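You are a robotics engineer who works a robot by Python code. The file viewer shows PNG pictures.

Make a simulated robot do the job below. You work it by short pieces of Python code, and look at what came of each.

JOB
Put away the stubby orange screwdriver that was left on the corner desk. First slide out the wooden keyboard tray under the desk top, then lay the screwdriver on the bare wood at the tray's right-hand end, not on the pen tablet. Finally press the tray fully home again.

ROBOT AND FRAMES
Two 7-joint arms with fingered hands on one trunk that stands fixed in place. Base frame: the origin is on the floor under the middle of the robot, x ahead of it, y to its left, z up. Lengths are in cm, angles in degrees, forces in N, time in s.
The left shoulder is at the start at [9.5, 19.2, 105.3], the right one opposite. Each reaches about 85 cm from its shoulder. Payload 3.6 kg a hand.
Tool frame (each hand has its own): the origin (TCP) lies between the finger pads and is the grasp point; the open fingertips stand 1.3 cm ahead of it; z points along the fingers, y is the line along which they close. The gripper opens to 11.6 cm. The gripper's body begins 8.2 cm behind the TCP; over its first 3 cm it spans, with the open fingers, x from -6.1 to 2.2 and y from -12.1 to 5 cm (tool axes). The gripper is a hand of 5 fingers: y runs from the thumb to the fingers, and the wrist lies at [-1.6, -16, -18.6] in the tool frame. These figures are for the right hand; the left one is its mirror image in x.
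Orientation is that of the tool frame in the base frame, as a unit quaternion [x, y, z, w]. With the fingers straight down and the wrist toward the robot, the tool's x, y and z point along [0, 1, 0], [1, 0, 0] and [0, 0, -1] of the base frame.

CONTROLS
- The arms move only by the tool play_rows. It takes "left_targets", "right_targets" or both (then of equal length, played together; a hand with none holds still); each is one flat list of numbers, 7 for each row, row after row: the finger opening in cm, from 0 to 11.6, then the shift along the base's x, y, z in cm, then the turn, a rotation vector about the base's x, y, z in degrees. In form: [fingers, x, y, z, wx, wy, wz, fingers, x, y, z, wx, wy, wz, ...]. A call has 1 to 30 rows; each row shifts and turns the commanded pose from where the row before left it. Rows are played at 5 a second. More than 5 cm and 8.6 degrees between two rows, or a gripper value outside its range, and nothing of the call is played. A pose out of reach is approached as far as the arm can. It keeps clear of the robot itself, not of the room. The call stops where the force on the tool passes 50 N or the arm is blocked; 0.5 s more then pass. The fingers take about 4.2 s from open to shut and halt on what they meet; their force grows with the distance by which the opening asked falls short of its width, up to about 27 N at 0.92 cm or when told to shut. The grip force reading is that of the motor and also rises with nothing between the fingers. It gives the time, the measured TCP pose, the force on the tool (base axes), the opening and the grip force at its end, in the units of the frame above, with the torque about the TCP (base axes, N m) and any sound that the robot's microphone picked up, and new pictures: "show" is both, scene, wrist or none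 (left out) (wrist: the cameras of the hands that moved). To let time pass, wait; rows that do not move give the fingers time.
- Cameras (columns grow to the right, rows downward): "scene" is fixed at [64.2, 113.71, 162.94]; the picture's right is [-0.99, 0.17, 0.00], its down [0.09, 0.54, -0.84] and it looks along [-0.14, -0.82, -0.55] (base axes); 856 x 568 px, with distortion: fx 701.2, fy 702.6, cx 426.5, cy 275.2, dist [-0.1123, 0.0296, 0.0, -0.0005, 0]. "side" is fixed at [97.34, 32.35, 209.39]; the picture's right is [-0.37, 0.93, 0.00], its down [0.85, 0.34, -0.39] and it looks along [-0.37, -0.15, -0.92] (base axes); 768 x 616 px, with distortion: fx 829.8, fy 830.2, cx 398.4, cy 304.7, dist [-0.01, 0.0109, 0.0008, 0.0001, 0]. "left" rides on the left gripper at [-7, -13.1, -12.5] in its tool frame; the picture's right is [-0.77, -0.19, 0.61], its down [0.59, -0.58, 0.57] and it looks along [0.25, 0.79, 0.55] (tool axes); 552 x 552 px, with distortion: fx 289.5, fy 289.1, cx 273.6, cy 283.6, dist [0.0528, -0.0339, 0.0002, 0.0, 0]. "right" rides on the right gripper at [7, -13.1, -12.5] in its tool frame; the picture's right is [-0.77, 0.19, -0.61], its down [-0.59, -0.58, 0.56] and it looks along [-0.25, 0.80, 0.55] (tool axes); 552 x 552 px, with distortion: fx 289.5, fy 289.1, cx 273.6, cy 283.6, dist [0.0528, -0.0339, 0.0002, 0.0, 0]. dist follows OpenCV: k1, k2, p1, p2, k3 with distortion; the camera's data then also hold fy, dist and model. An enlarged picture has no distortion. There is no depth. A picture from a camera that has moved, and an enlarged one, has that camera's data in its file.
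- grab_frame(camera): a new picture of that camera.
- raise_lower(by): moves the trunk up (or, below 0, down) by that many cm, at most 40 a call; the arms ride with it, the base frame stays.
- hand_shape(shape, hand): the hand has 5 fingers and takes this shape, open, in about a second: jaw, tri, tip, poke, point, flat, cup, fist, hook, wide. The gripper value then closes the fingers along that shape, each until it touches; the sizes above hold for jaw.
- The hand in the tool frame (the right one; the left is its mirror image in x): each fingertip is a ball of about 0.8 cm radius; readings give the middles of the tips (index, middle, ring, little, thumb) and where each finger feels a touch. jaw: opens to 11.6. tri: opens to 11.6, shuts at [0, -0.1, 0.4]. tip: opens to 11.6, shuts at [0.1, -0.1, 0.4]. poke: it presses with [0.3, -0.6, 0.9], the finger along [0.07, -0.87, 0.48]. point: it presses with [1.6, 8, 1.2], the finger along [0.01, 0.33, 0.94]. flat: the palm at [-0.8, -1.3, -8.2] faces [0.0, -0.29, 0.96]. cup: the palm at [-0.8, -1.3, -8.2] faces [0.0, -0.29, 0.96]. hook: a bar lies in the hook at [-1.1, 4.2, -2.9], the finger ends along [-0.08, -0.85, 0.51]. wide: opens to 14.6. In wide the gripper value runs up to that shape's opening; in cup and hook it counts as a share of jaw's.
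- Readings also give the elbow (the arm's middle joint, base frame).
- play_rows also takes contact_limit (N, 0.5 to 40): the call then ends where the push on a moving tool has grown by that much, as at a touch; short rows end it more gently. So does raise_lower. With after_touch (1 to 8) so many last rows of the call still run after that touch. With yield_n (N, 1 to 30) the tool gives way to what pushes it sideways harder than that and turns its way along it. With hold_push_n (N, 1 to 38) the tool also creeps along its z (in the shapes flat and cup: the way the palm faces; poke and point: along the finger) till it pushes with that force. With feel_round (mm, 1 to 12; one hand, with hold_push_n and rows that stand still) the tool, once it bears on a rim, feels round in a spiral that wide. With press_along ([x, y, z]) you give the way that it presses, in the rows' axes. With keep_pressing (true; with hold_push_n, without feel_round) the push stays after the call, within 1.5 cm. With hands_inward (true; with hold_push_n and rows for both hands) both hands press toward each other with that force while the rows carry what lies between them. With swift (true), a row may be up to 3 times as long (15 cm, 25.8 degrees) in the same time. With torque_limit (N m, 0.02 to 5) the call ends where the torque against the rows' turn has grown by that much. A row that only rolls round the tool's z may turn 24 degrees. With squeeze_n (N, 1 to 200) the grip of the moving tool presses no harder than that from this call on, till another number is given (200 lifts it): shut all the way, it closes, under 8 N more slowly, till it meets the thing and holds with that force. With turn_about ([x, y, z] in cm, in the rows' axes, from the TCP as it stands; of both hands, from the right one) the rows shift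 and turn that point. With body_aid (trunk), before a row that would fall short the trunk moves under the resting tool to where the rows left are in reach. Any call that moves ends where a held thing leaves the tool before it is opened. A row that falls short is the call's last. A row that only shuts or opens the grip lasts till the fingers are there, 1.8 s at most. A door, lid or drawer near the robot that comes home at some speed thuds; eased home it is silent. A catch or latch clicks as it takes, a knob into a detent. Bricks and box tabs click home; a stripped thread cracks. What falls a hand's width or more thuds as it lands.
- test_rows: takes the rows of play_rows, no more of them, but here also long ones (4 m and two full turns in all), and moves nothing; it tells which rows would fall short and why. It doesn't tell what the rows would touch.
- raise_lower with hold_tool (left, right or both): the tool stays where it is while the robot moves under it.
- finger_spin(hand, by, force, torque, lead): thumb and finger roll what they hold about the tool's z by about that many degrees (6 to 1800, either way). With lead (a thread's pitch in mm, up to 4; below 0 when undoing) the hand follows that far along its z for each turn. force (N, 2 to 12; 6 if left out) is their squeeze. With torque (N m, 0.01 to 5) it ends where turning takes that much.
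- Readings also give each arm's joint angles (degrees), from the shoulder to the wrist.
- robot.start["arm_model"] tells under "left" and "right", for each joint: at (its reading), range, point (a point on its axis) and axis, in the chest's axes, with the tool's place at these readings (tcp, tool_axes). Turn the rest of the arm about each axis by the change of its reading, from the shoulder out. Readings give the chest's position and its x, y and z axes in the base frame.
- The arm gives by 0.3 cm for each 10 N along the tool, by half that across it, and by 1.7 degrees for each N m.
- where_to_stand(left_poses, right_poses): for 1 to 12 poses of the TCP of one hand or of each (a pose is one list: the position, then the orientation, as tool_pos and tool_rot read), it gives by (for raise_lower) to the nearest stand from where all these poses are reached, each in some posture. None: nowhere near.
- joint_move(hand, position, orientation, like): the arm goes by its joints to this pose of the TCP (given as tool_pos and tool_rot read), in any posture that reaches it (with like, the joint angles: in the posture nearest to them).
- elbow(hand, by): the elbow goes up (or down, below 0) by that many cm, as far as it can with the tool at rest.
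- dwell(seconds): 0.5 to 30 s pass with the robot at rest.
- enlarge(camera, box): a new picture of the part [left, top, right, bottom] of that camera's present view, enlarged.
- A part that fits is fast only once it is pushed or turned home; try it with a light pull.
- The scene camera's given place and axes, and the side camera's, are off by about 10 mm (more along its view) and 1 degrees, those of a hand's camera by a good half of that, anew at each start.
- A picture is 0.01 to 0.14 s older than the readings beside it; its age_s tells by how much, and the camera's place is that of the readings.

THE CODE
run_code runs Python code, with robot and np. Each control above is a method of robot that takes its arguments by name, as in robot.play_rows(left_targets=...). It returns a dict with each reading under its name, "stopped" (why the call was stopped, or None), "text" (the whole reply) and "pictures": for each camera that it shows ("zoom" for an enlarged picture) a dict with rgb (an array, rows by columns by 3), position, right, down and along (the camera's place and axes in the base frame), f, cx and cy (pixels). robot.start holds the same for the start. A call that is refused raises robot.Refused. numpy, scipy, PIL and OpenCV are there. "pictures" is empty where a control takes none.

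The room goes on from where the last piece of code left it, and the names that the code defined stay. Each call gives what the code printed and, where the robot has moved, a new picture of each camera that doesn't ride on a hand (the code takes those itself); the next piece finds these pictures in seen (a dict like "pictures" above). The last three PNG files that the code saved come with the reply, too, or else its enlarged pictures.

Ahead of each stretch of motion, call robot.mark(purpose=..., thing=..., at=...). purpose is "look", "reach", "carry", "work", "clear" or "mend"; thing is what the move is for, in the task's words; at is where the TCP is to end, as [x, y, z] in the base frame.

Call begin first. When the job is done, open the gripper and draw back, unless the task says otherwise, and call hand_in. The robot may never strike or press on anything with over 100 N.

Request:
begin()

```text
The code runs in /workdir/runs/start0.
t: 0.0
left_tool_pos: [45.0, 34.5, 111.43]
left_tool_rot: [0.707, 0.707, 0.0, 0.001]
left_force: [0.9, 0.2, 0.4]
left_wrist_torque: [-0.02, 0.01, -0.02]
left_grip_width: 11.6
left_gripper_force: 0.0
left_shape: jaw
left_fingertips: [[-0.88, 6.65, 0.5], [0.99, 6.56, 0.55], [2.83, 6.61, -0.02], [4.47, 6.61, -2.02], [-0.03, -6.65, 0.32]]
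left_joint angles: [32.8, 89.6, 37.6, 118.4, 88.0, -101.3, 34.3]
left_elbow: [16.0, 49.69, 107.75]
right_tool_pos: [58.61, -6.31, 114.17]
right_tool_rot: [0.707, 0.707, 0.0, 0.0]
right_force: [-0.7, -0.7, -0.3]
right_wrist_torque: [-0.02, -0.02, -0.03]
right_grip_width: 11.57
right_gripper_force: 0.1
right_shape: jaw
right_fingertips: [[0.88, 6.61, 0.54], [-1.0, 6.56, 0.51], [-2.86, 6.58, -0.05], [-4.38, 6.61, -1.99], [0.06, -6.64, 0.45]]
right_joint angles: [112.6, 56.7, -48.7, 102.8, -110.8, 102.1, -115.3]
right_elbow: [36.48, -32.34, 118.63]
trunk travel left (down, up): [-24.9, 51.4]
chest position: [6.51, 0.04, 105.51]
chest axes: [[0.9767, 0.0001, -0.2145], [-0.0002, 1.0, -0.0002], [0.2145, 0.0003, 0.9767]]
at 0 s; pictures: scene, side
```

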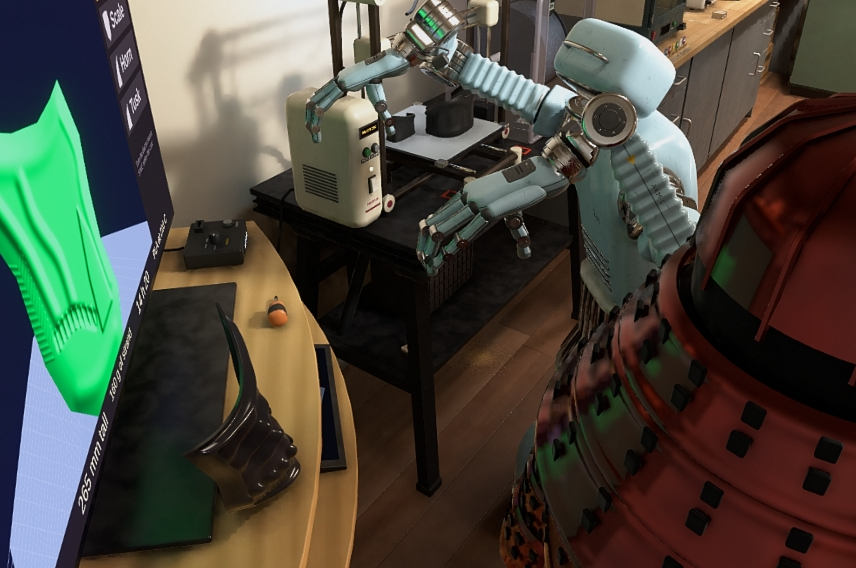

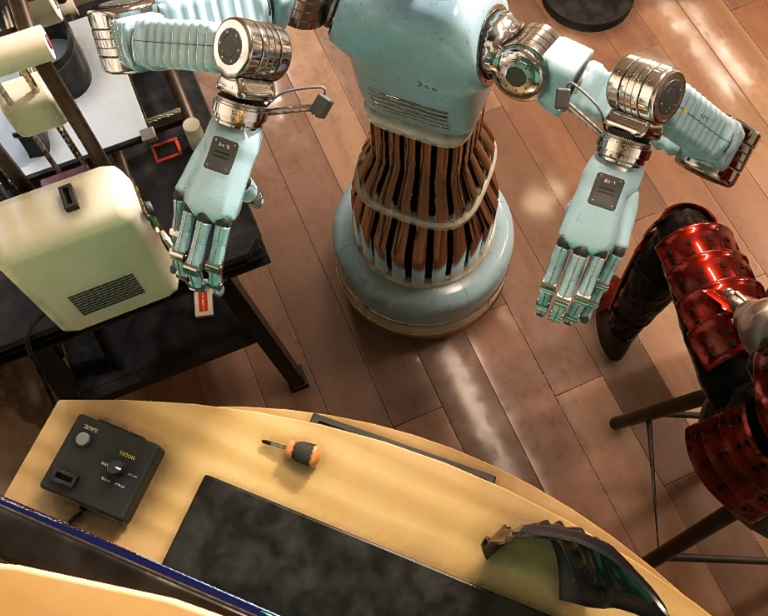

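```python
import json
print(robot.start.keys())
print(robot.start['arm_model'])
for k,v in robot.start['pictures'].items():
    print(k,{a:b for a,b in v.items() if a!='rgb'})
from PIL import Image
l=robot.grab_frame(camera='left'); r=robot.grab_frame(camera='right')
print(l['text']); 
for p in (l,r):
    for k,v in p['pictures'].items():
        print(k,{a:b for a,b in v.items() if a!='rgb'})
        Image.fromarray(v['rgb']).resize((1104,1104),Image.LANCZOS).save(k+'0.png')
L0=l['pictures']['left'];R0=r['pictures']['right']
```

```text
dict_keys(['stopped', 'text', 't', 'left_tool_pos', 'left_tool_rot', 'left_force', 'left_wrist_torque', 'left_grip_width', 'left_gripper_force', 'left_shape', 'left_fingertips', 'left_joint angles', 'left_elbow', 'right_tool_pos', 'right_tool_rot', 'right_force', 'right_wrist_torque', 'right_grip_width', 'right_gripper_force', 'right_shape', 'right_fingertips', 'right_joint angles', 'right_elbow', 'trunk travel left (down, up)', 'chest position', 'chest axes', 'pictures', 'arm_model'])
{'left': {'at': [32.79, 89.58, 37.6, 118.45, 87.99, -101.27, 34.34], 'range': [[-66.0, 170.0], [-23.0, 147.0], [-147.0, 147.0], [2.0, 144.0], [-164.0, 164.0], [-115.0, 115.0], [-172.0, 172.0]], 'point': [[1.96, 12.44, 0.01], [3.05, 19.14, 0.32], [4.58, 28.37, 0.68], [9.18, 49.62, 4.25], [12.21, 46.92, 13.02], [16.72, 36.08, 28.7], [21.5, 36.08, 25.98]], 'axis': [[0.0002, -0.9553, -0.2957], [0.8404, -0.1601, 0.5177], [-0.1637, -0.9857, -0.0391], [0.922, -0.1388, -0.3613], [-0.2304, 0.5533, -0.8005], [-0.2786, -0.8257, -0.4905], [-0.8694, -0.0002, 0.4941]], 'slides': [False, False, False, False, False, False, False], 'tcp': [36.36, 34.47, 13.94], 'tool_axes': [[-0.0002, 1.0, 0.0001], [0.9767, 0.0001, 0.2145], [0.2145, 0.0002, -0.9767]]}, 'right': {'at': [112.65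, 56.73, -48.73, 102.82, -110.81, 102.06, -115.33], 'range': [[-66.0, 170.0], [-23.0, 147.0], [-147.0, 147.0], [2.0, 144.0], [-164.0, 164.0], [-115.0, 115.0], [-172.0, 172.0]], 'point': [[1.96, -12.48, 0.0], [3.81, -18.46, 2.66], [10.47, -23.33, 7.08], [26.56, -32.4, 19.1], [28.93, -25.23, 25.13], [29.42, -7.92, 34.28], [34.2, -7.92, 31.56]], 'axis': [[-0.0001, -0.9554, 0.2953], [0.3854, -0.2725, -0.8816], [0.7116, -0.5205, 0.472], [-0.6772, -0.329, 0.6582], [0.0248, 0.8838, 0.4672], [-0.4468, 0.4278, -0.7857], [0.8694, 0.0004, -0.4942]], 'slides': [False, False, False, False, False, False, False], 'tcp': [49.05, -6.29, 19.51], 'tool_axes': [[-0.0004, 1.0, 0.0002], [0.9767, 0.0003, 0.2145], [0.2145, 0.0003, -0.9767]]}}
scene {'position': array([ 64.2 , 113.71, 162.94]), 'right': array([-0.986 ,  0.1665,  0.    ]), 'down': array([ 0.0914,  0.5415, -0.8357]), 'along': array([-0.1392, -0.8241, -0.5492]), 'f': 701.2, 'cx': 426.5, 'cy': 275.2, 'fy': 702.6, 'dist': array([-0.1123,  0.0296,  0.    , -0.0005,  0.    ]), 'model': 'radial', 'age_s': 0.043}
right {'position': array([ 45.49,   0.89, 126.75]), 'right': array([ 0.1893, -0.7693,  0.6102]), 'down': array([-0.5761, -0.5903, -0.5654]), 'along': array([ 0.7951, -0.2446, -0.5548]), 'f': 289.5, 'cx': 273.6, 'cy': 283.6, 'fy': 289.1, 'dist': array([ 0.0528, -0.0339,  0.0002,  0.    ,  0.    ]), 'model': 'radial', 'age_s': 0.05}
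left {'position': array([ 31.95,  27.61, 123.95]), 'right': array([-0.1864, -0.7695, -0.6108]), 'down': array([-0.5767,  0.589 , -0.566 ]), 'along': array([ 0.7954,  0.2467, -0.5537]), 'f': 289.5, 'cx': 273.6, 'cy': 283.6, 'fy': 289.1, 'dist': array([ 0.0528, -0.0339,  0.0002,  0.    ,  0.    ]), 'model': 'radial', 'age_s': 0.04}
side {'position': array([ 97.34,  32.35, 209.39]), 'right': array([-0.3733,  0.9277,  0.    ]), 'down': array([ 0.8524,  0.343 , -0.3948]), 'along': array([-0.3663, -0.1474, -0.9188]), 'f': 829.8, 'cx': 398.4, 'cy': 304.7, 'fy': 830.2, 'dist': array([-0.01  ,  0.0109,  0.0008,  0.0001,  0.    ]), 'model': 'radial', 'age_s': 0.045}
taken
left {'position': array([ 31.95,  27.61, 123.95]), 'right': array([-0.1864, -0.7695, -0.6108]), 'down': array([-0.5767,  0.589 , -0.566 ]), 'along': array([ 0.7954,  0.2467, -0.5537]), 'f': 289.5, 'cx': 273.6, 'cy': 283.6, 'fy': 289.1, 'dist': array([ 0.0528, -0.0339,  0.0002,  0.    ,  0.    ]), 'model': 'radial', 'age_s': 0.04}
right {'position': array([ 45.49,   0.89, 126.75]), 'right': array([ 0.1893, -0.7693,  0.6102]), 'down': array([-0.5761, -0.5903, -0.5654]), 'along': array([ 0.7951, -0.2446, -0.5548]), 'f': 289.5, 'cx': 273.6, 'cy': 283.6, 'fy': 289.1, 'dist': array([ 0.0528, -0.0339,  0.0002,  0.    ,  0.    ]), 'model': 'radial', 'age_s': 0.05}
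at 0 s; pictures: left0.png, right0.png
```

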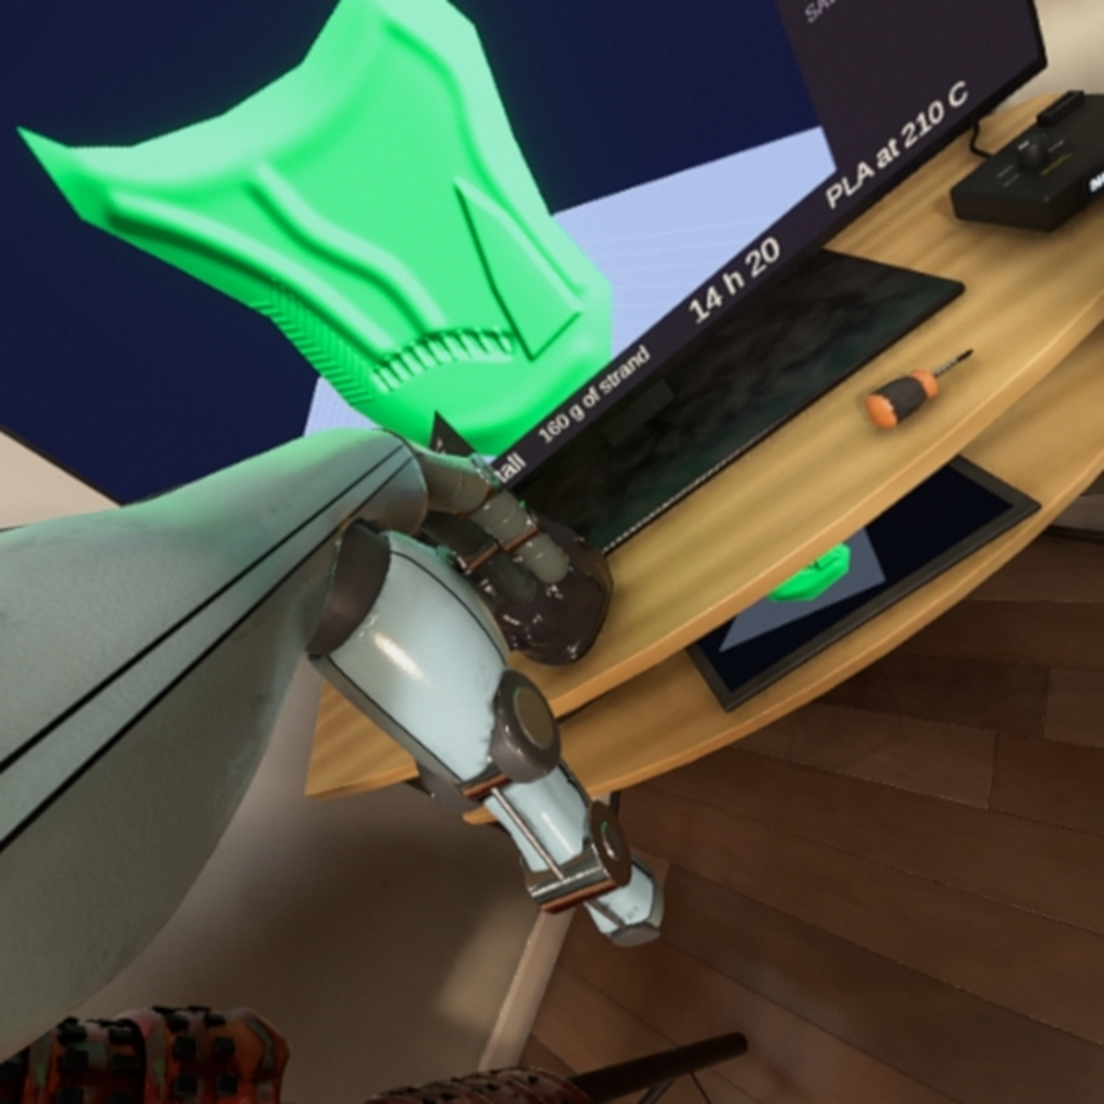

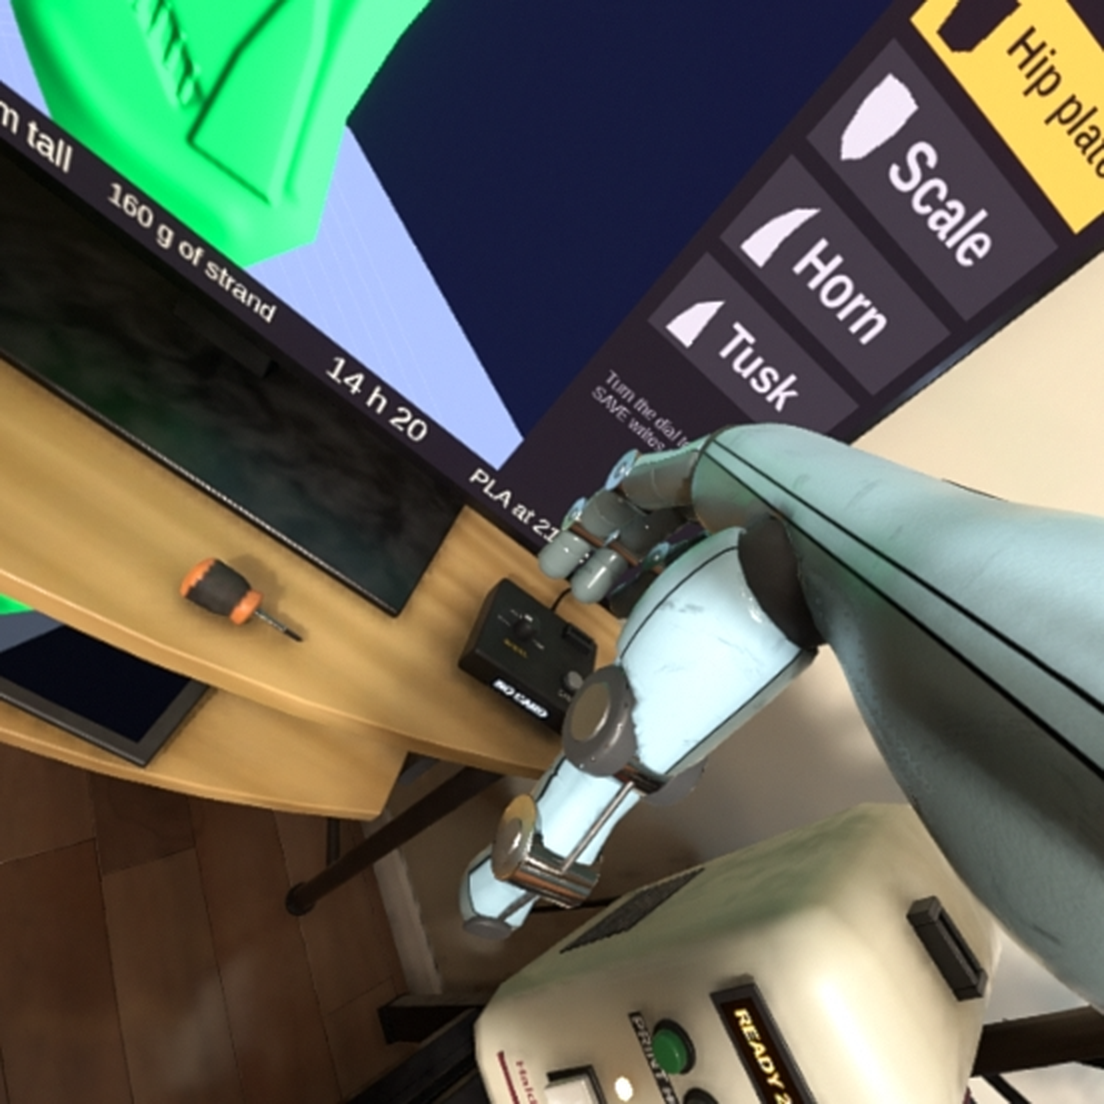

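```python
import cv2
S0=robot.start['pictures']['scene'];D0=robot.start['pictures']['side']
def ray(c,u,v):
    fy=c.get('fy',c['f'])
    K=np.array([[c['f'],0,c['cx']],[0,fy,c['cy']],[0,0,1.]])
    d=c.get('dist',None)
    d=np.zeros(5) if d is None else np.array(d,float)
    p=cv2.undistortPointsIter(np.array([[[u,v]]],float),K,d,None,None,(cv2.TERM_CRITERIA_COUNT|cv2.TERM_CRITERIA_EPS,100,1e-9))[0,0]
    r=np.array(c['right'])*p[0]+np.array(c['down'])*p[1]+np.array(c['along'])
    return np.array(c['position'],float),r/np.linalg.norm(r)
def proj(c,P):
    P=np.atleast_2d(np.array(P,float))-np.array(c['position'])
    Q=np.stack([P@np.array(c['right']),P@np.array(c['down']),P@np.array(c['along'])],1)
    fy=c.get('fy',c['f'])
    K=np.array([[c['f'],0,c['cx']],[0,fy,c['cy']],[0,0,1.]])
    d=c.get('dist',None)
    d=np.zeros(5) if d is None else np.array(d,float)
    return cv2.projectPoints(Q,np.zeros(3),np.zeros(3),K,d)[0][:,0]
def tri(*obs):
    A=np.zeros((3,3));b=np.zeros(3);rs=[]
    for c,u,v in obs:
        o,d=ray(c,u,v);M=np.eye(3)-np.outer(d,d);A+=M;b+=M@o;rs.append((o,d))
    P=np.linalg.solve(A,b)
    return P.round(2),[round(float(np.linalg.norm(np.cross(P-o,d))),2) for o,d in rs]
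def onz(c,u,v,z):
    o,d=ray(c,u,v);return (o+d*(z-o[2])/d[2]).round(2)
def zoom(cam,box,name):
    z=robot.enlarge(camera=cam,box=box)['pictures']['zoom']
    Image.fromarray(z['rgb']).save(name); print(name,z['rgb'].shape,{a:b for a,b in z.items() if a!='rgb'})
    return z
Z1=zoom('scene',[200,260,400,500],'z1.png')
Z2=zoom('side',[200,360,400,520],'z2.png')
Z3=zoom('side',[380,400,680,616],'z3.png')
```

```text
z1.png (569, 856, 3) {'position': array([ 64.2 , 113.71, 162.94]), 'right': array([-0.986 ,  0.1665,  0.    ]), 'down': array([ 0.0914,  0.5415, -0.8357]), 'along': array([-0.1392, -0.8241, -0.5492]), 'f': 1628.5, 'cx': 727.7, 'cy': 35.4, 'age_s': 0.043}
z2.png (614, 768, 3) {'position': array([ 97.34,  32.35, 209.39]), 'right': array([-0.3733,  0.9277,  0.    ]), 'down': array([ 0.8524,  0.343 , -0.3948]), 'along': array([-0.3663, -0.1474, -0.9188]), 'f': 3183.7, 'cx': 761.8, 'cy': -211.9, 'age_s': 0.045}
z3.png (614, 768, 3) {'position': array([ 97.34,  32.35, 209.39]), 'right': array([-0.3733,  0.9277,  0.    ]), 'down': array([ 0.8524,  0.343 , -0.3948]), 'along': array([-0.3663, -0.1474, -0.9188]), 'f': 2122.2, 'cx': 47.0, 'cy': -204.4, 'age_s': 0.045}
at 0 s; pictures: z1.png, z2.png, z3.png
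```

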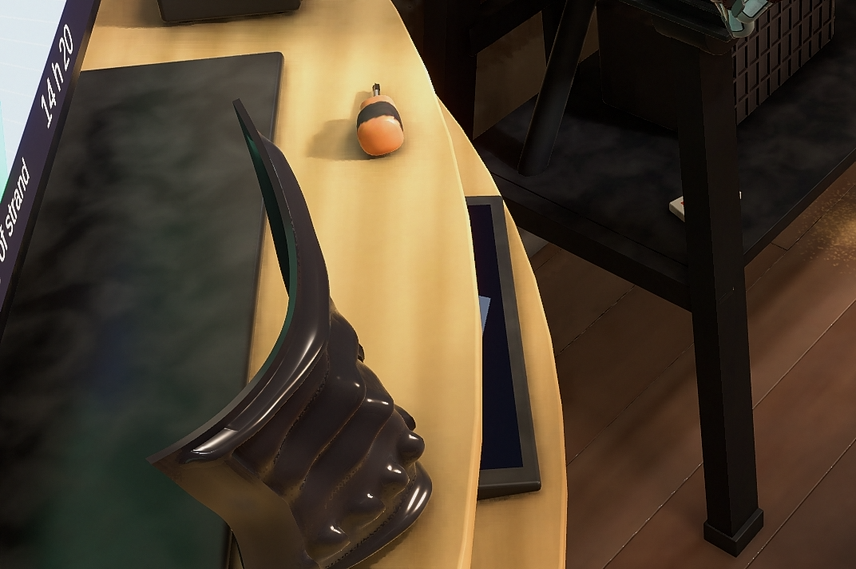

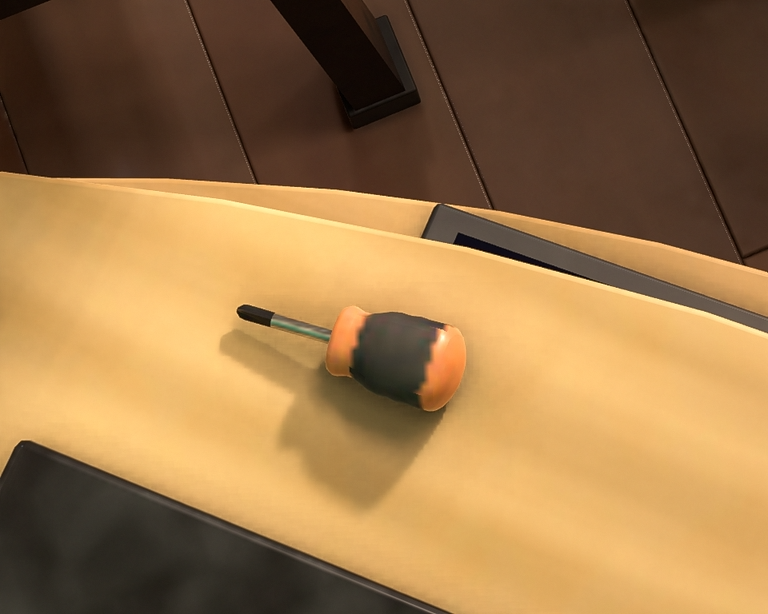

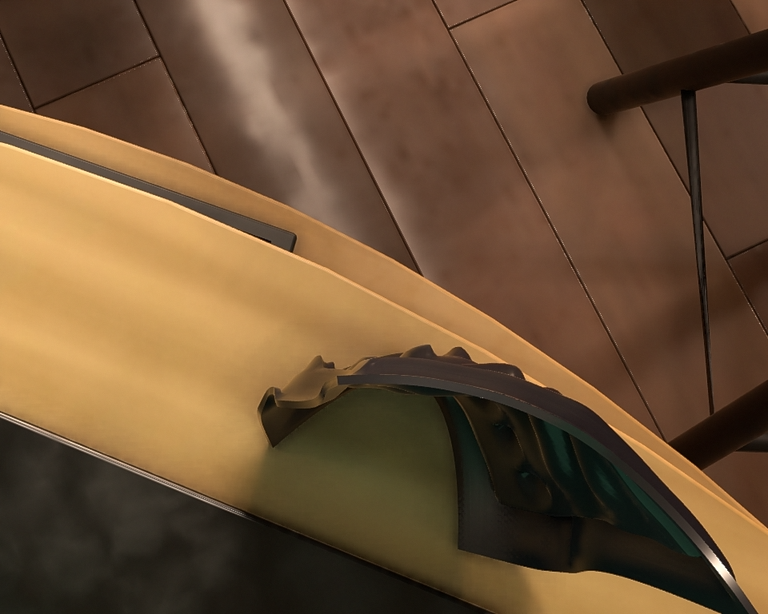

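```python
Z4=zoom('right',[0,250,240,490],'z4.png')
Z5=zoom('left',[330,130,552,370],'z5.png')
Z6=zoom('left',[140,260,380,460],'z6.png')
```

```text
z4.png (552, 552, 3) {'position': array([ 45.49,   0.89, 126.75]), 'right': array([ 0.1893, -0.7693,  0.6102]), 'down': array([-0.5761, -0.5903, -0.5654]), 'along': array([ 0.7951, -0.2446, -0.5548]), 'f': 670.3, 'cx': 628.1, 'cy': 77.7, 'age_s': 0.05}
z5.png (552, 552, 3) {'position': array([ 31.95,  27.61, 123.95]), 'right': array([-0.1864, -0.7695, -0.6108]), 'down': array([-0.5767,  0.589 , -0.566 ]), 'along': array([ 0.7954,  0.2467, -0.5537]), 'f': 672.0, 'cx': -107.0, 'cy': 352.4, 'age_s': 0.04}
z6.png (552, 552, 3) {'position': array([ 31.95,  27.61, 123.95]), 'right': array([-0.1864, -0.7695, -0.6108]), 'down': array([-0.5767,  0.589 , -0.566 ]), 'along': array([ 0.7954,  0.2467, -0.5537]), 'f': 671.5, 'cx': 306.8, 'cy': 101.5, 'age_s': 0.04}
at 0 s; pictures: z4.png, z5.png, z6.png
```

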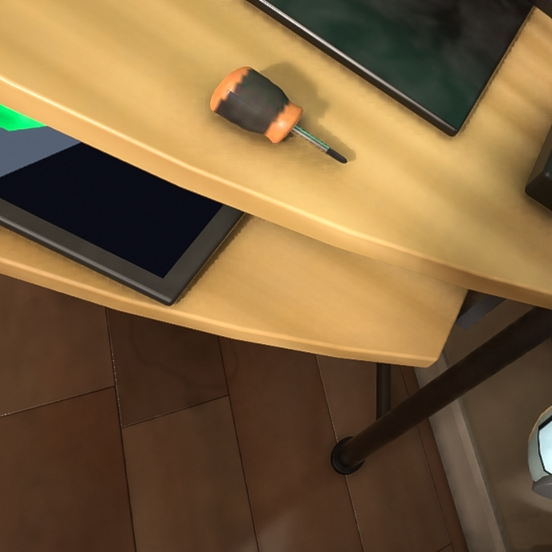

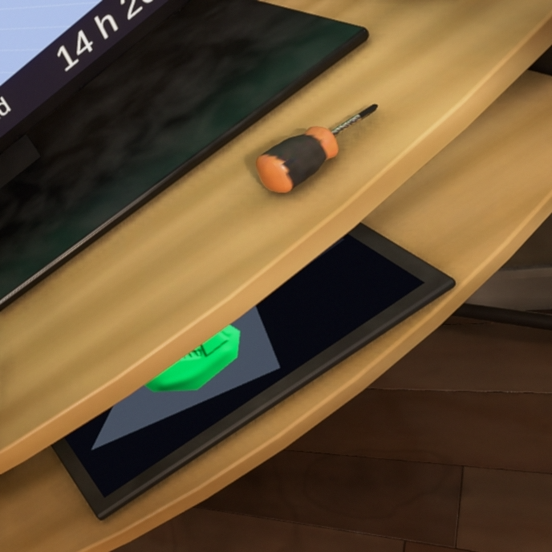

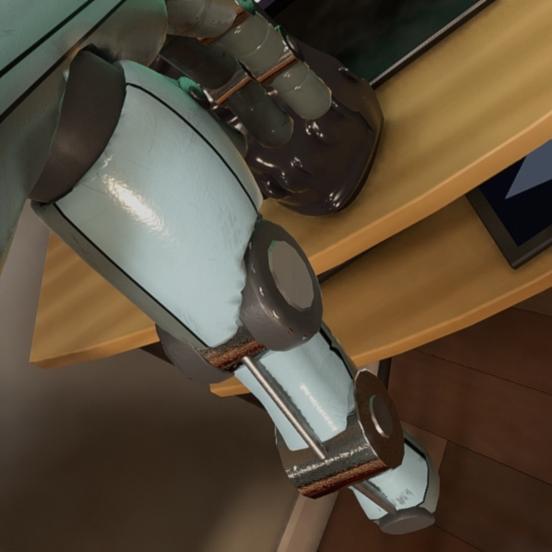

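```python
pts={'tip':[(Z2,238,312),(Z4,346,161),(Z5,377,106),(Z1,377,85)],
'mat':[(Z2,22,441),(Z4,454,133),(Z5,367,30),(Z1,282,53)],
'tabR':[(Z2,439,204),(Z4,171,302),(Z5,455,282),(Z1,501,197)],
'tabL':[(Z3,296,234),(Z5,99,517),(Z1,540,482)],
'scrR':[(Z2,459,234),(Z4,163,277),(Z5,422,284),(Z1,491,205)],
'hmid':[(Z2,398,359),(Z4,255,103),(Z5,298,160)],
}
for k,v in pts.items():
    print(k,tri(*v))
    h=[o for o in v if o[0] is Z4 or o[0] is Z5]
    if len(h)==2: print('   hands',tri(*h))
    h=[o for o in v if not(o[0] is Z4 or o[0] is Z5)]
    if len(h)==2: print('   fixed',tri(*h))
```

```text
tip (array([75.44,  1.3 , 85.41]), [1.18, 0.23, 0.6, 1.33])
   hands (array([76.41,  1.09, 84.12]), [0.18, 0.18])
   fixed (array([75.49,  1.45, 86.  ]), [1.22, 1.22])
mat (array([83.22, -4.16, 85.7 ]), [1.18, 0.01, 0.61, 1.33])
   hands (array([84.07, -4.34, 84.59]), [0.13, 0.13])
   fixed (array([83.31, -4.  , 86.47]), [1.19, 1.19])
tabR (array([66.24,  4.82, 75.29]), [1.11, 0.36, 0.58, 1.28])
   hands (array([67.12,  4.64, 73.55]), [0.07, 0.07])
   fixed (array([66.29,  4.98, 75.83]), [1.17, 1.17])
tabL (array([65.  , 36.26, 75.49]), [1.07, 0.16, 0.97])
   fixed (array([65.1 , 36.43, 75.87]), [1.01, 1.01])
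scrR (array([67.2 ,  6.28, 75.73]), [1.14, 0.39, 0.61, 1.34])
   hands (array([68.2 ,  6.13, 73.88]), [0.0, 0.0])
   fixed (array([67.21,  6.38, 76.2 ]), [1.22, 1.22])
hmid (array([75.77,  8.07, 84.95]), [0.17, 0.23, 0.37])
   hands (array([75.38,  8.05, 85.36]), [0.26, 0.26])
at 0 s; pictures: none, as the robot has not moved
```

```python
from scipy.spatial.transform import Rotation as Rot
def tips(rd,h):
    R=Rot.from_quat(rd[h+'_tool_rot']);return np.array(rd[h+'_tool_pos'])+R.apply(np.array(rd[h+'_fingertips']))
def draw(c,P,name,scale=1,r=4):
    im=np.ascontiguousarray(cv2.resize(c['rgb'],None,fx=scale,fy=scale,interpolation=cv2.INTER_CUBIC))
    for i,(u,v) in enumerate(proj(c,P)):
        u=(u+.5)*scale-.5;v=(v+.5)*scale-.5
        if abs(u)<5000 and abs(v)<5000:
            cv2.circle(im,(int(round(u)),int(round(v))),r,(255,0,0),1);cv2.putText(im,str(i),(int(u)+5,int(v)),0,0.4,(255,255,0),1)
    Image.fromarray(im).save(name)
st=robot.start
T=np.vstack([tips(st,'left'),tips(st,'right')])
Z7=zoom('scene',[280,60,560,290],'z7.png');draw(Z7,T,'z7.png',1.5)
Z8=zoom('side',[140,160,320,310],'z8.png');draw(Z8,T,'z8.png',1)
Z9=zoom('side',[490,200,670,340],'z9.png');draw(Z9,T,'z9.png',1)
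print(proj(Z7,T)*1.5,proj(Z8,T),proj(Z9,T))
```

```text
z7.png (569, 856, 3) {'position': array([ 64.2 , 113.71, 162.94]), 'right': array([-0.986 ,  0.1665,  0.    ]), 'down': array([ 0.0914,  0.5415, -0.8357]), 'along': array([-0.1392, -0.8241, -0.5492]), 'f': 1711.6, 'cx': 443.9, 'cy': 532.1, 'age_s': 0.043}
z8.png (614, 768, 3) {'position': array([ 97.34,  32.35, 209.39]), 'right': array([-0.3733,  0.9277,  0.    ]), 'down': array([ 0.8524,  0.343 , -0.3948]), 'along': array([-0.3663, -0.1474, -0.9188]), 'f': 3395.4, 'cx': 1073.7, 'cy': 592.8, 'age_s': 0.045}
z9.png (614, 768, 3) {'position': array([ 97.34,  32.35, 209.39]), 'right': array([-0.3733,  0.9277,  0.    ]), 'down': array([ 0.8524,  0.343 , -0.3948]), 'along': array([-0.3663, -0.1474, -0.9188]), 'f': 3535.6, 'cx': -390.5, 'cy': 455.4, 'age_s': 0.045}
[[640.21825667 769.88513171]
 [650.64514442 797.83000979]
 [657.46916811 812.37822776]
 [665.07926768 790.63737085]
 [990.01287254 746.75477004]
 [238.17968416 321.84558035]
 [238.03322052 306.40011884]
 [235.50965288 281.52199316]
 [230.45805984 233.31303969]
 [506.59495277 296.25224233]] [[1652.2709986   604.14759378]
 [1709.53578234  622.78286691]
 [1768.51279837  637.40412694]
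 [1832.22540217  630.85908083]
 [1803.47657891  265.71333758]
 [ 330.32233642  511.18359581]
 [ 276.72326585  488.90276204]
 [ 218.98963629  461.51751258]
 [ 159.55701754  418.24836329]
 [ 492.26576171  157.0871593 ]] [[  211.96086548   467.21614907]
 [  271.59017849   486.62089422]
 [  333.00242384   501.84588302]
 [  399.34579487   495.03058437]
 [  369.40989939   114.80755032]
 [-1164.57258861   370.41355992]
 [-1220.3848269    347.21272471]
 [-1280.50234491   318.69670657]
 [-1342.38900536   273.64092397]
 [ -995.94233165     1.69607128]]
at 0 s; pictures: z7.png, z8.png, z9.png
```

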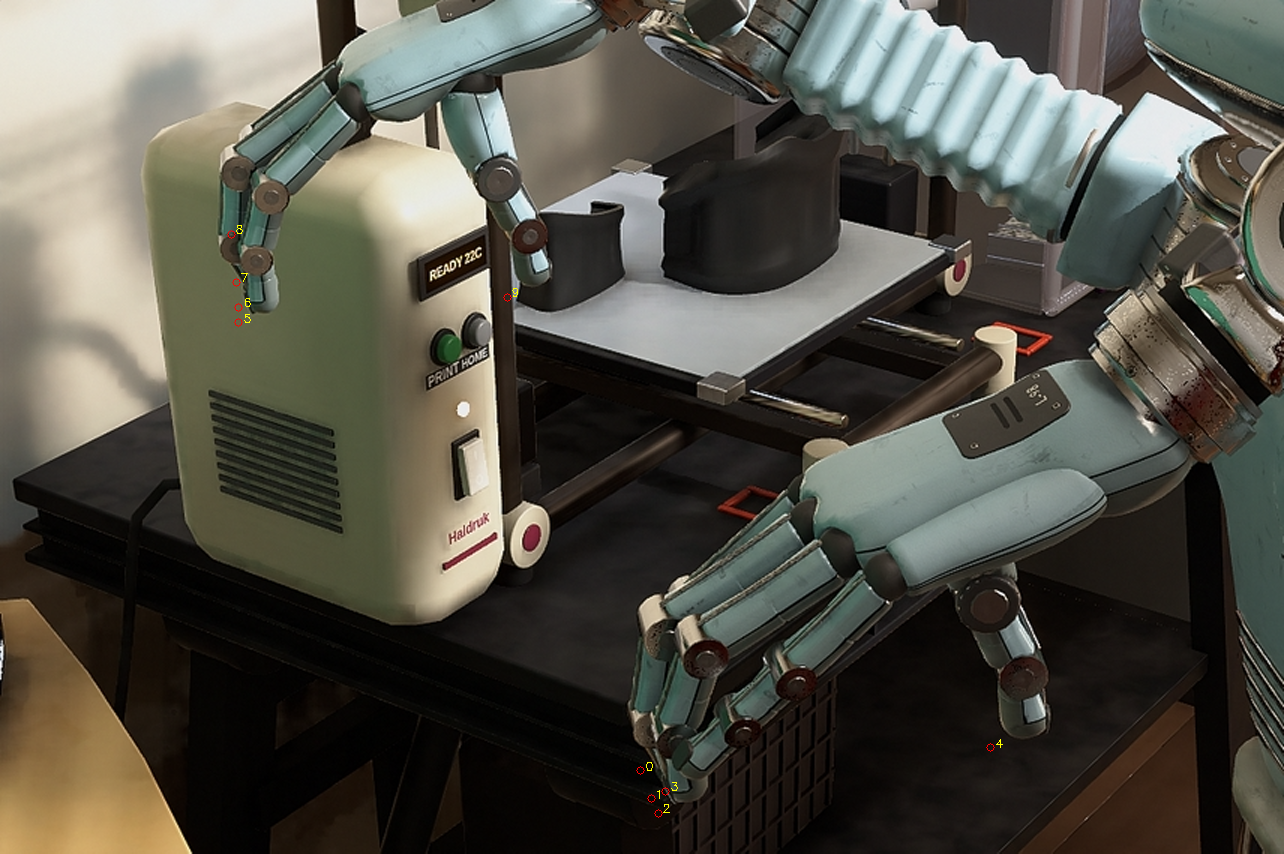

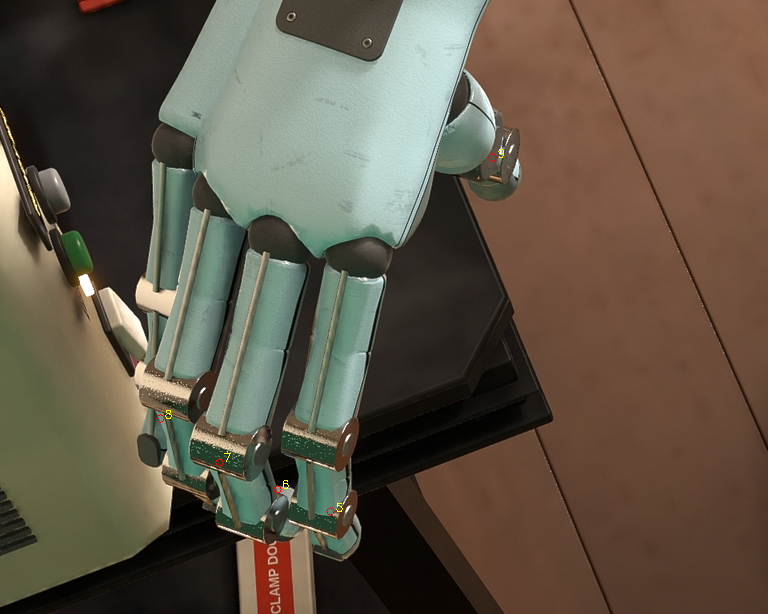

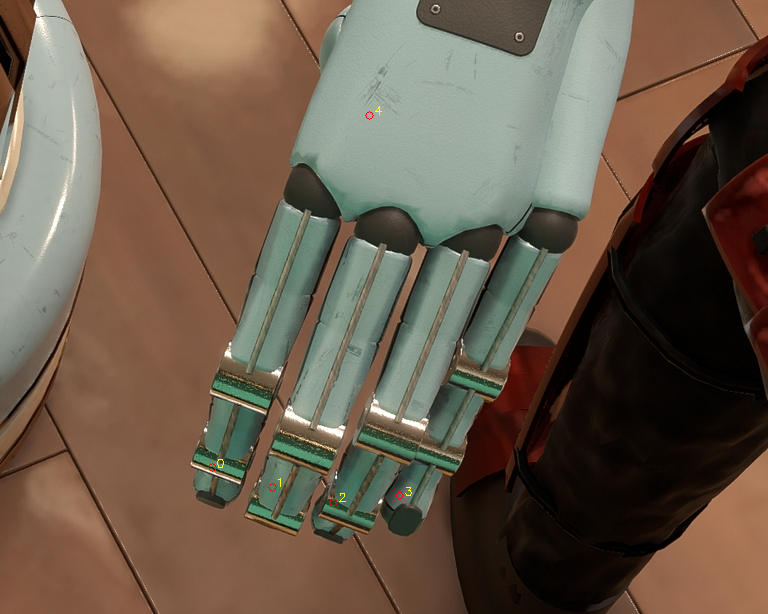

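```python
from scipy.optimize import least_squares
for z,n in [(Z1,'scene'),(Z7,'scene'),(S0,'scene'),(Z2,'side'),(Z3,'side'),(Z8,'side'),(Z9,'side'),(D0,'side'),(Z4,'right'),(R0,'right'),(Z5,'left'),(Z6,'left'),(L0,'left')]: z['name']=n
names=['scene','side','left','right']
CAL={n:np.zeros(6) for n in names}
def cor(c,cal=None):
    p=(cal or CAL)[c['name']]
    M=np.stack([c['right'],c['down'],c['along']],1)
    M2=M@Rot.from_rotvec(np.radians(p[3:])).as_matrix()
    d=dict(c);d['position']=np.array(c['position'])+M@p[:3];d['right'],d['down'],d['along']=M2.T
    return d
known=[(Z7,532/1.5,268/1.5,T[9],2.5),(Z7,263/1.5,294/1.5,T[5],2.5),(Z7,1024/1.5,717/1.5,T[4],2.5),(Z7,692/1.5,760/1.5,T[3],3),
(Z8,496,178,T[9],4),(Z8,335,535,T[5],4),(Z9,217,484,T[0],4),(Z9,337,520,T[2],4),(Z9,406,512,T[3],4)]
print(proj(R0,T[5:])*2,proj(L0,T[:5])*2)
free={k:v for k,v in pts.items() if k!='hmid'}
free['boxTL']=[(D0,161,446),(S0,245.5,250.5)]
free.pop('boxTL')
free['knob']=[(D0,117,467),(R0,522/2,625/2),(L0,1031/2,151/2)]
free.pop('knob')
def BA():
    keys=list(free)
    x0=np.concatenate([np.zeros(24)]+[tri(*free[k])[0] for k in keys])
    def res(x):
        cal={n:x[6*i:6*i+6] for i,n in enumerate(names)}
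        r=[]
        for n in names:
            s=1 if n in('scene','side') else .55
            r+=list(cal[n]/(s*np.array([.55,.55,.9,.6,.6,.6])))
        for c,u,v,P,s in known: r+=list((proj(cor(c,cal),P)[0]-[u,v])/s)
        for i,k in enumerate(keys):
            for c,u,v in free[k]: r+=list((proj(cor(c,cal),x[24+3*i:27+3*i])[0]-[u,v])/(1.0 if c['f']<1000 else 1.5))
        return np.array(r)
    s=least_squares(res,x0)
    for i,n in enumerate(names): CAL[n]=s.x[6*i:6*i+6];print(n,CAL[n].round(2))
    C=np.linalg.inv(s.jac.T@s.jac)
    for i,k in enumerate(keys): print(k,s.x[24+3*i:27+3*i].round(2),np.sqrt(np.diag(C))[24+3*i:27+3*i].round(2))
    print('cost',s.cost, np.abs(s.fun).max())
BA()
def ortho(c,z,xr=(40,100),yr=(-35,70),s=10):
    c=cor(c)
    xs=np.arange(xr[1],xr[0],-1/s);ys=np.arange(yr[1],yr[0],-1/s)
    X,Y=np.meshgrid(xs,ys,indexing='ij')
    P=np.stack([X.ravel(),Y.ravel(),np.full(X.size,z)],1)-c['position']
    a=P@c['along'];x=P@c['right']/a;y=P@c['down']/a
    d=c.get('dist');
    r2=x*x+y*y
    if d is not None:
        k=1+d[0]*r2+d[1]*r2*r2
        x,y=x*k+2*d[2]*x*y+d[3]*(r2+2*x*x),y*k+d[2]*(r2+2*y*y)+2*d[3]*x*y
    u=c['f']*x+c['cx'];v=c.get('fy',c['f'])*y+c['cy'];u[(a<=0)|(r2>2.2)]=-10
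    im=cv2.remap(c['rgb'],u.reshape(X.shape).astype('f4'),v.reshape(X.shape).astype('f4'),cv2.INTER_CUBIC)
    im=np.ascontiguousarray(im);g=im.copy()
    step=5 if s<30 else 1
    for x in range(int(np.ceil(xr[0]/step)*step),int(xr[1])+1,step):
        r=int(round((xr[1]-x)*s));cv2.line(g,(0,r),(im.shape[1],r),(0,255,255),1);cv2.putText(im,str(x),(0,r-2),0,.4,(255,255,255),1)
    for y in range(int(np.ceil(yr[0]/step)*step),int(yr[1])+1,step):
        r=int(round((yr[1]-y)*s));cv2.line(g,(r,0),(r,im.shape[0]),(0,255,255),1);cv2.putText(im,str(y),(r+2,10),0,.4,(255,255,255),1)
    return (im*.75+g*.25).astype('u1')
```

```text
[[561.16136836 562.06453437]
 [594.77051631 588.18626922]
 [635.59207743 605.85222698]
 [694.4157057  601.85528878]
 [496.04882133 892.80617144]] [[538.87327392 556.31216464]
 [506.51830216 584.1144597 ]
 [465.60056935 601.05453458]
 [403.56867771 598.24986184]
 [605.33002077 888.5648055 ]]
scene [-0.31  0.39  0.4  -0.42 -0.45 -0.02]
side [ 0.02 -0.49  0.09  0.05 -0.09  0.21]
left [-0.1  -0.17 -0.5  -0.09  0.11 -0.26]
right [ 0.12  0.14 -0.43 -0.2   0.18  0.2 ]
tip [75.92  0.92 84.66] [0.13 0.15 0.24]
mat [83.75 -4.61 84.96] [0.14 0.17 0.26]
tabR [66.59  4.45 74.31] [0.15 0.16 0.28]
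tabL [65.38 36.16 74.52] [0.16 0.15 0.28]
scrR [67.6   5.94 74.74] [0.15 0.16 0.28]
cost 9.345725165029265 1.4008164701954229
at 0 s; pictures: none, as the robot has not moved
```

```python
Image.fromarray(np.vstack([ortho(D0,84.2,(50,110)),ortho(S0,84.2,(50,110))])).save('o1.png')
Image.fromarray(np.vstack([ortho(D0,73,(55,85)),ortho(S0,73,(55,85)),ortho(L0,73,(55,85)),ortho(R0,73,(55,85))])).save('o2.png')
Image.fromarray(np.vstack([ortho(L0,84.2,(50,110)),ortho(R0,84.2,(50,110))])).save('o3.png')
```

```text
at 0 s; pictures: o1.png, o2.png, o3.png
```

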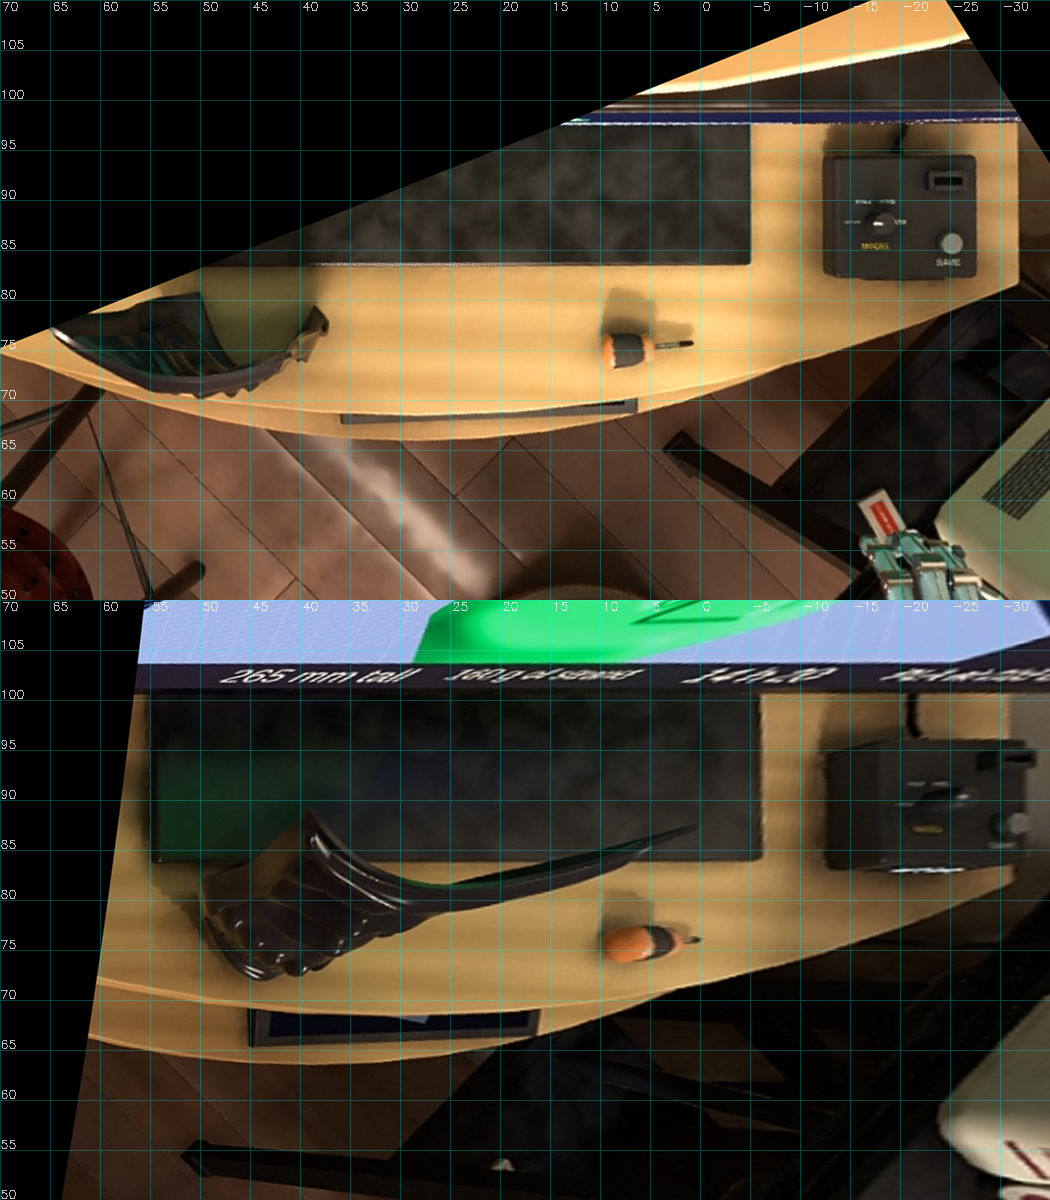

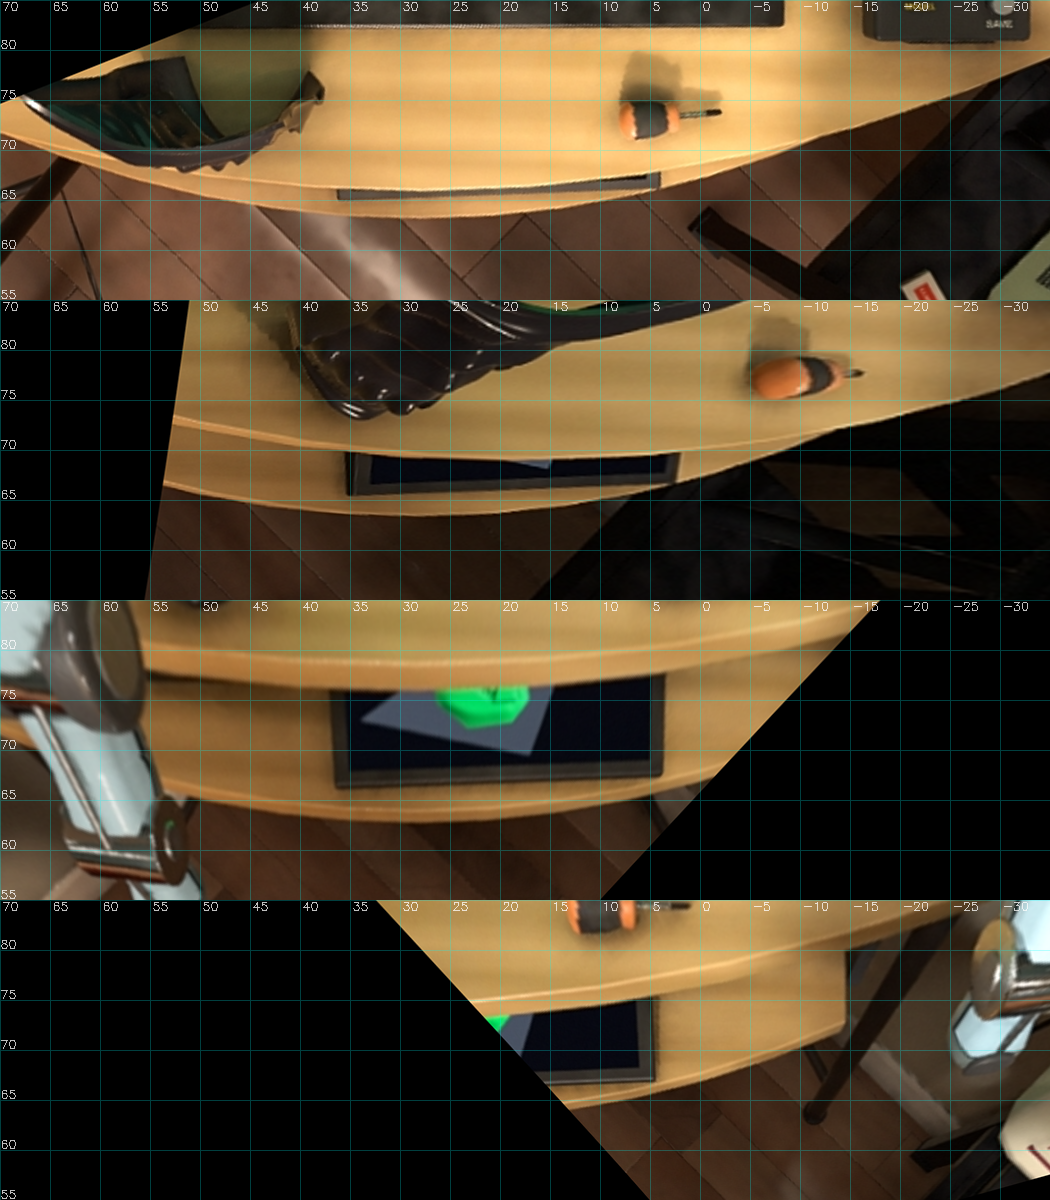

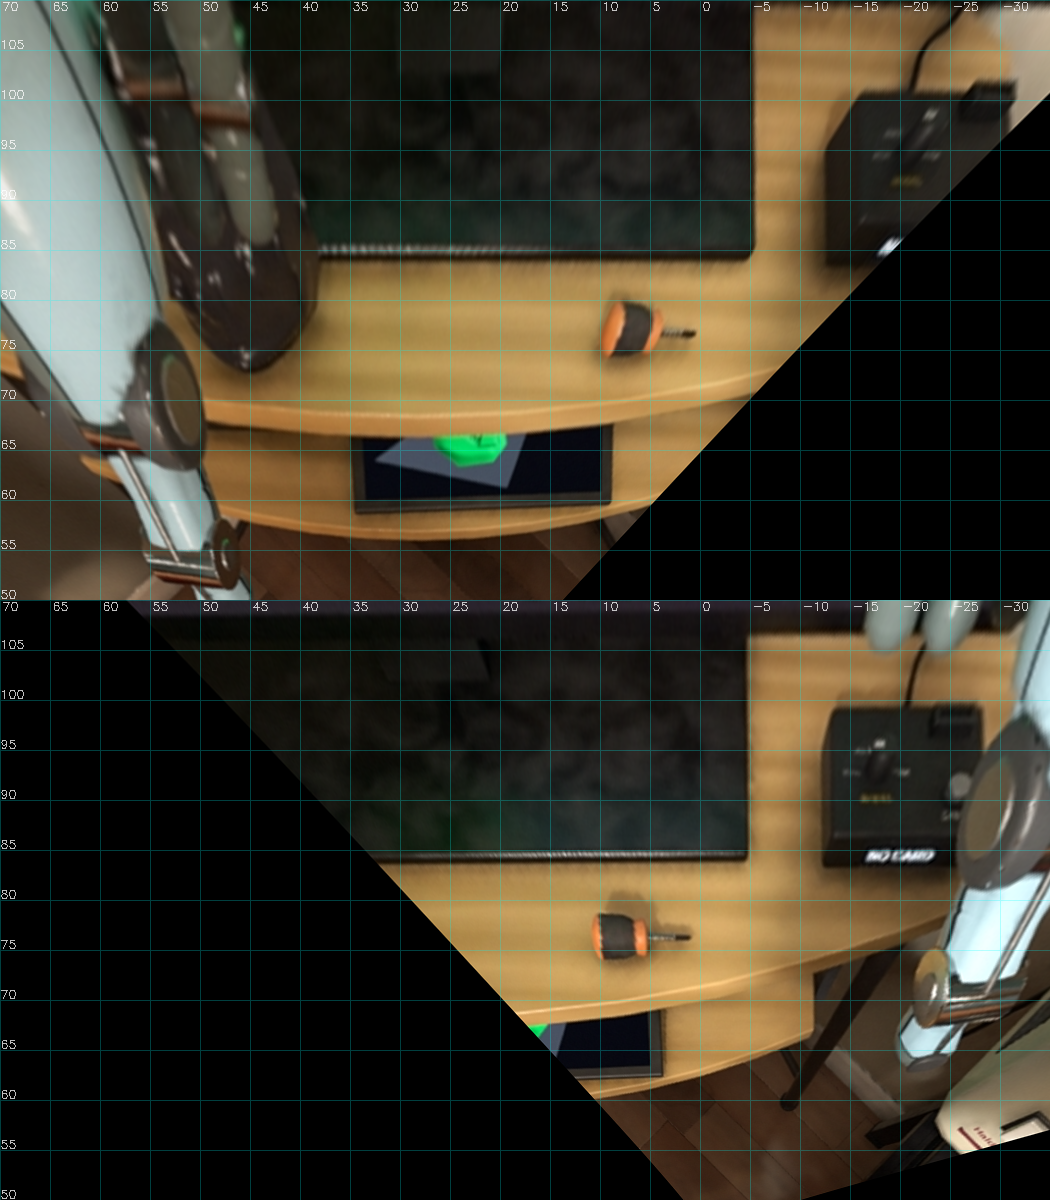

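```python
def zoom(cam,box,name):
    z=robot.enlarge(camera=cam,box=box)['pictures']['zoom'];z['name']=cam
    Image.fromarray(z['rgb']).save(name)
    return z
Za=zoom('side',[0,120,330,400],'za.png')
Zb=zoom('side',[520,170,768,560],'zb.png')
Zc=zoom('scene',[230,70,480,300],'zc.png')
```

```text
at 0 s; pictures: za.png, zb.png, zc.png
```

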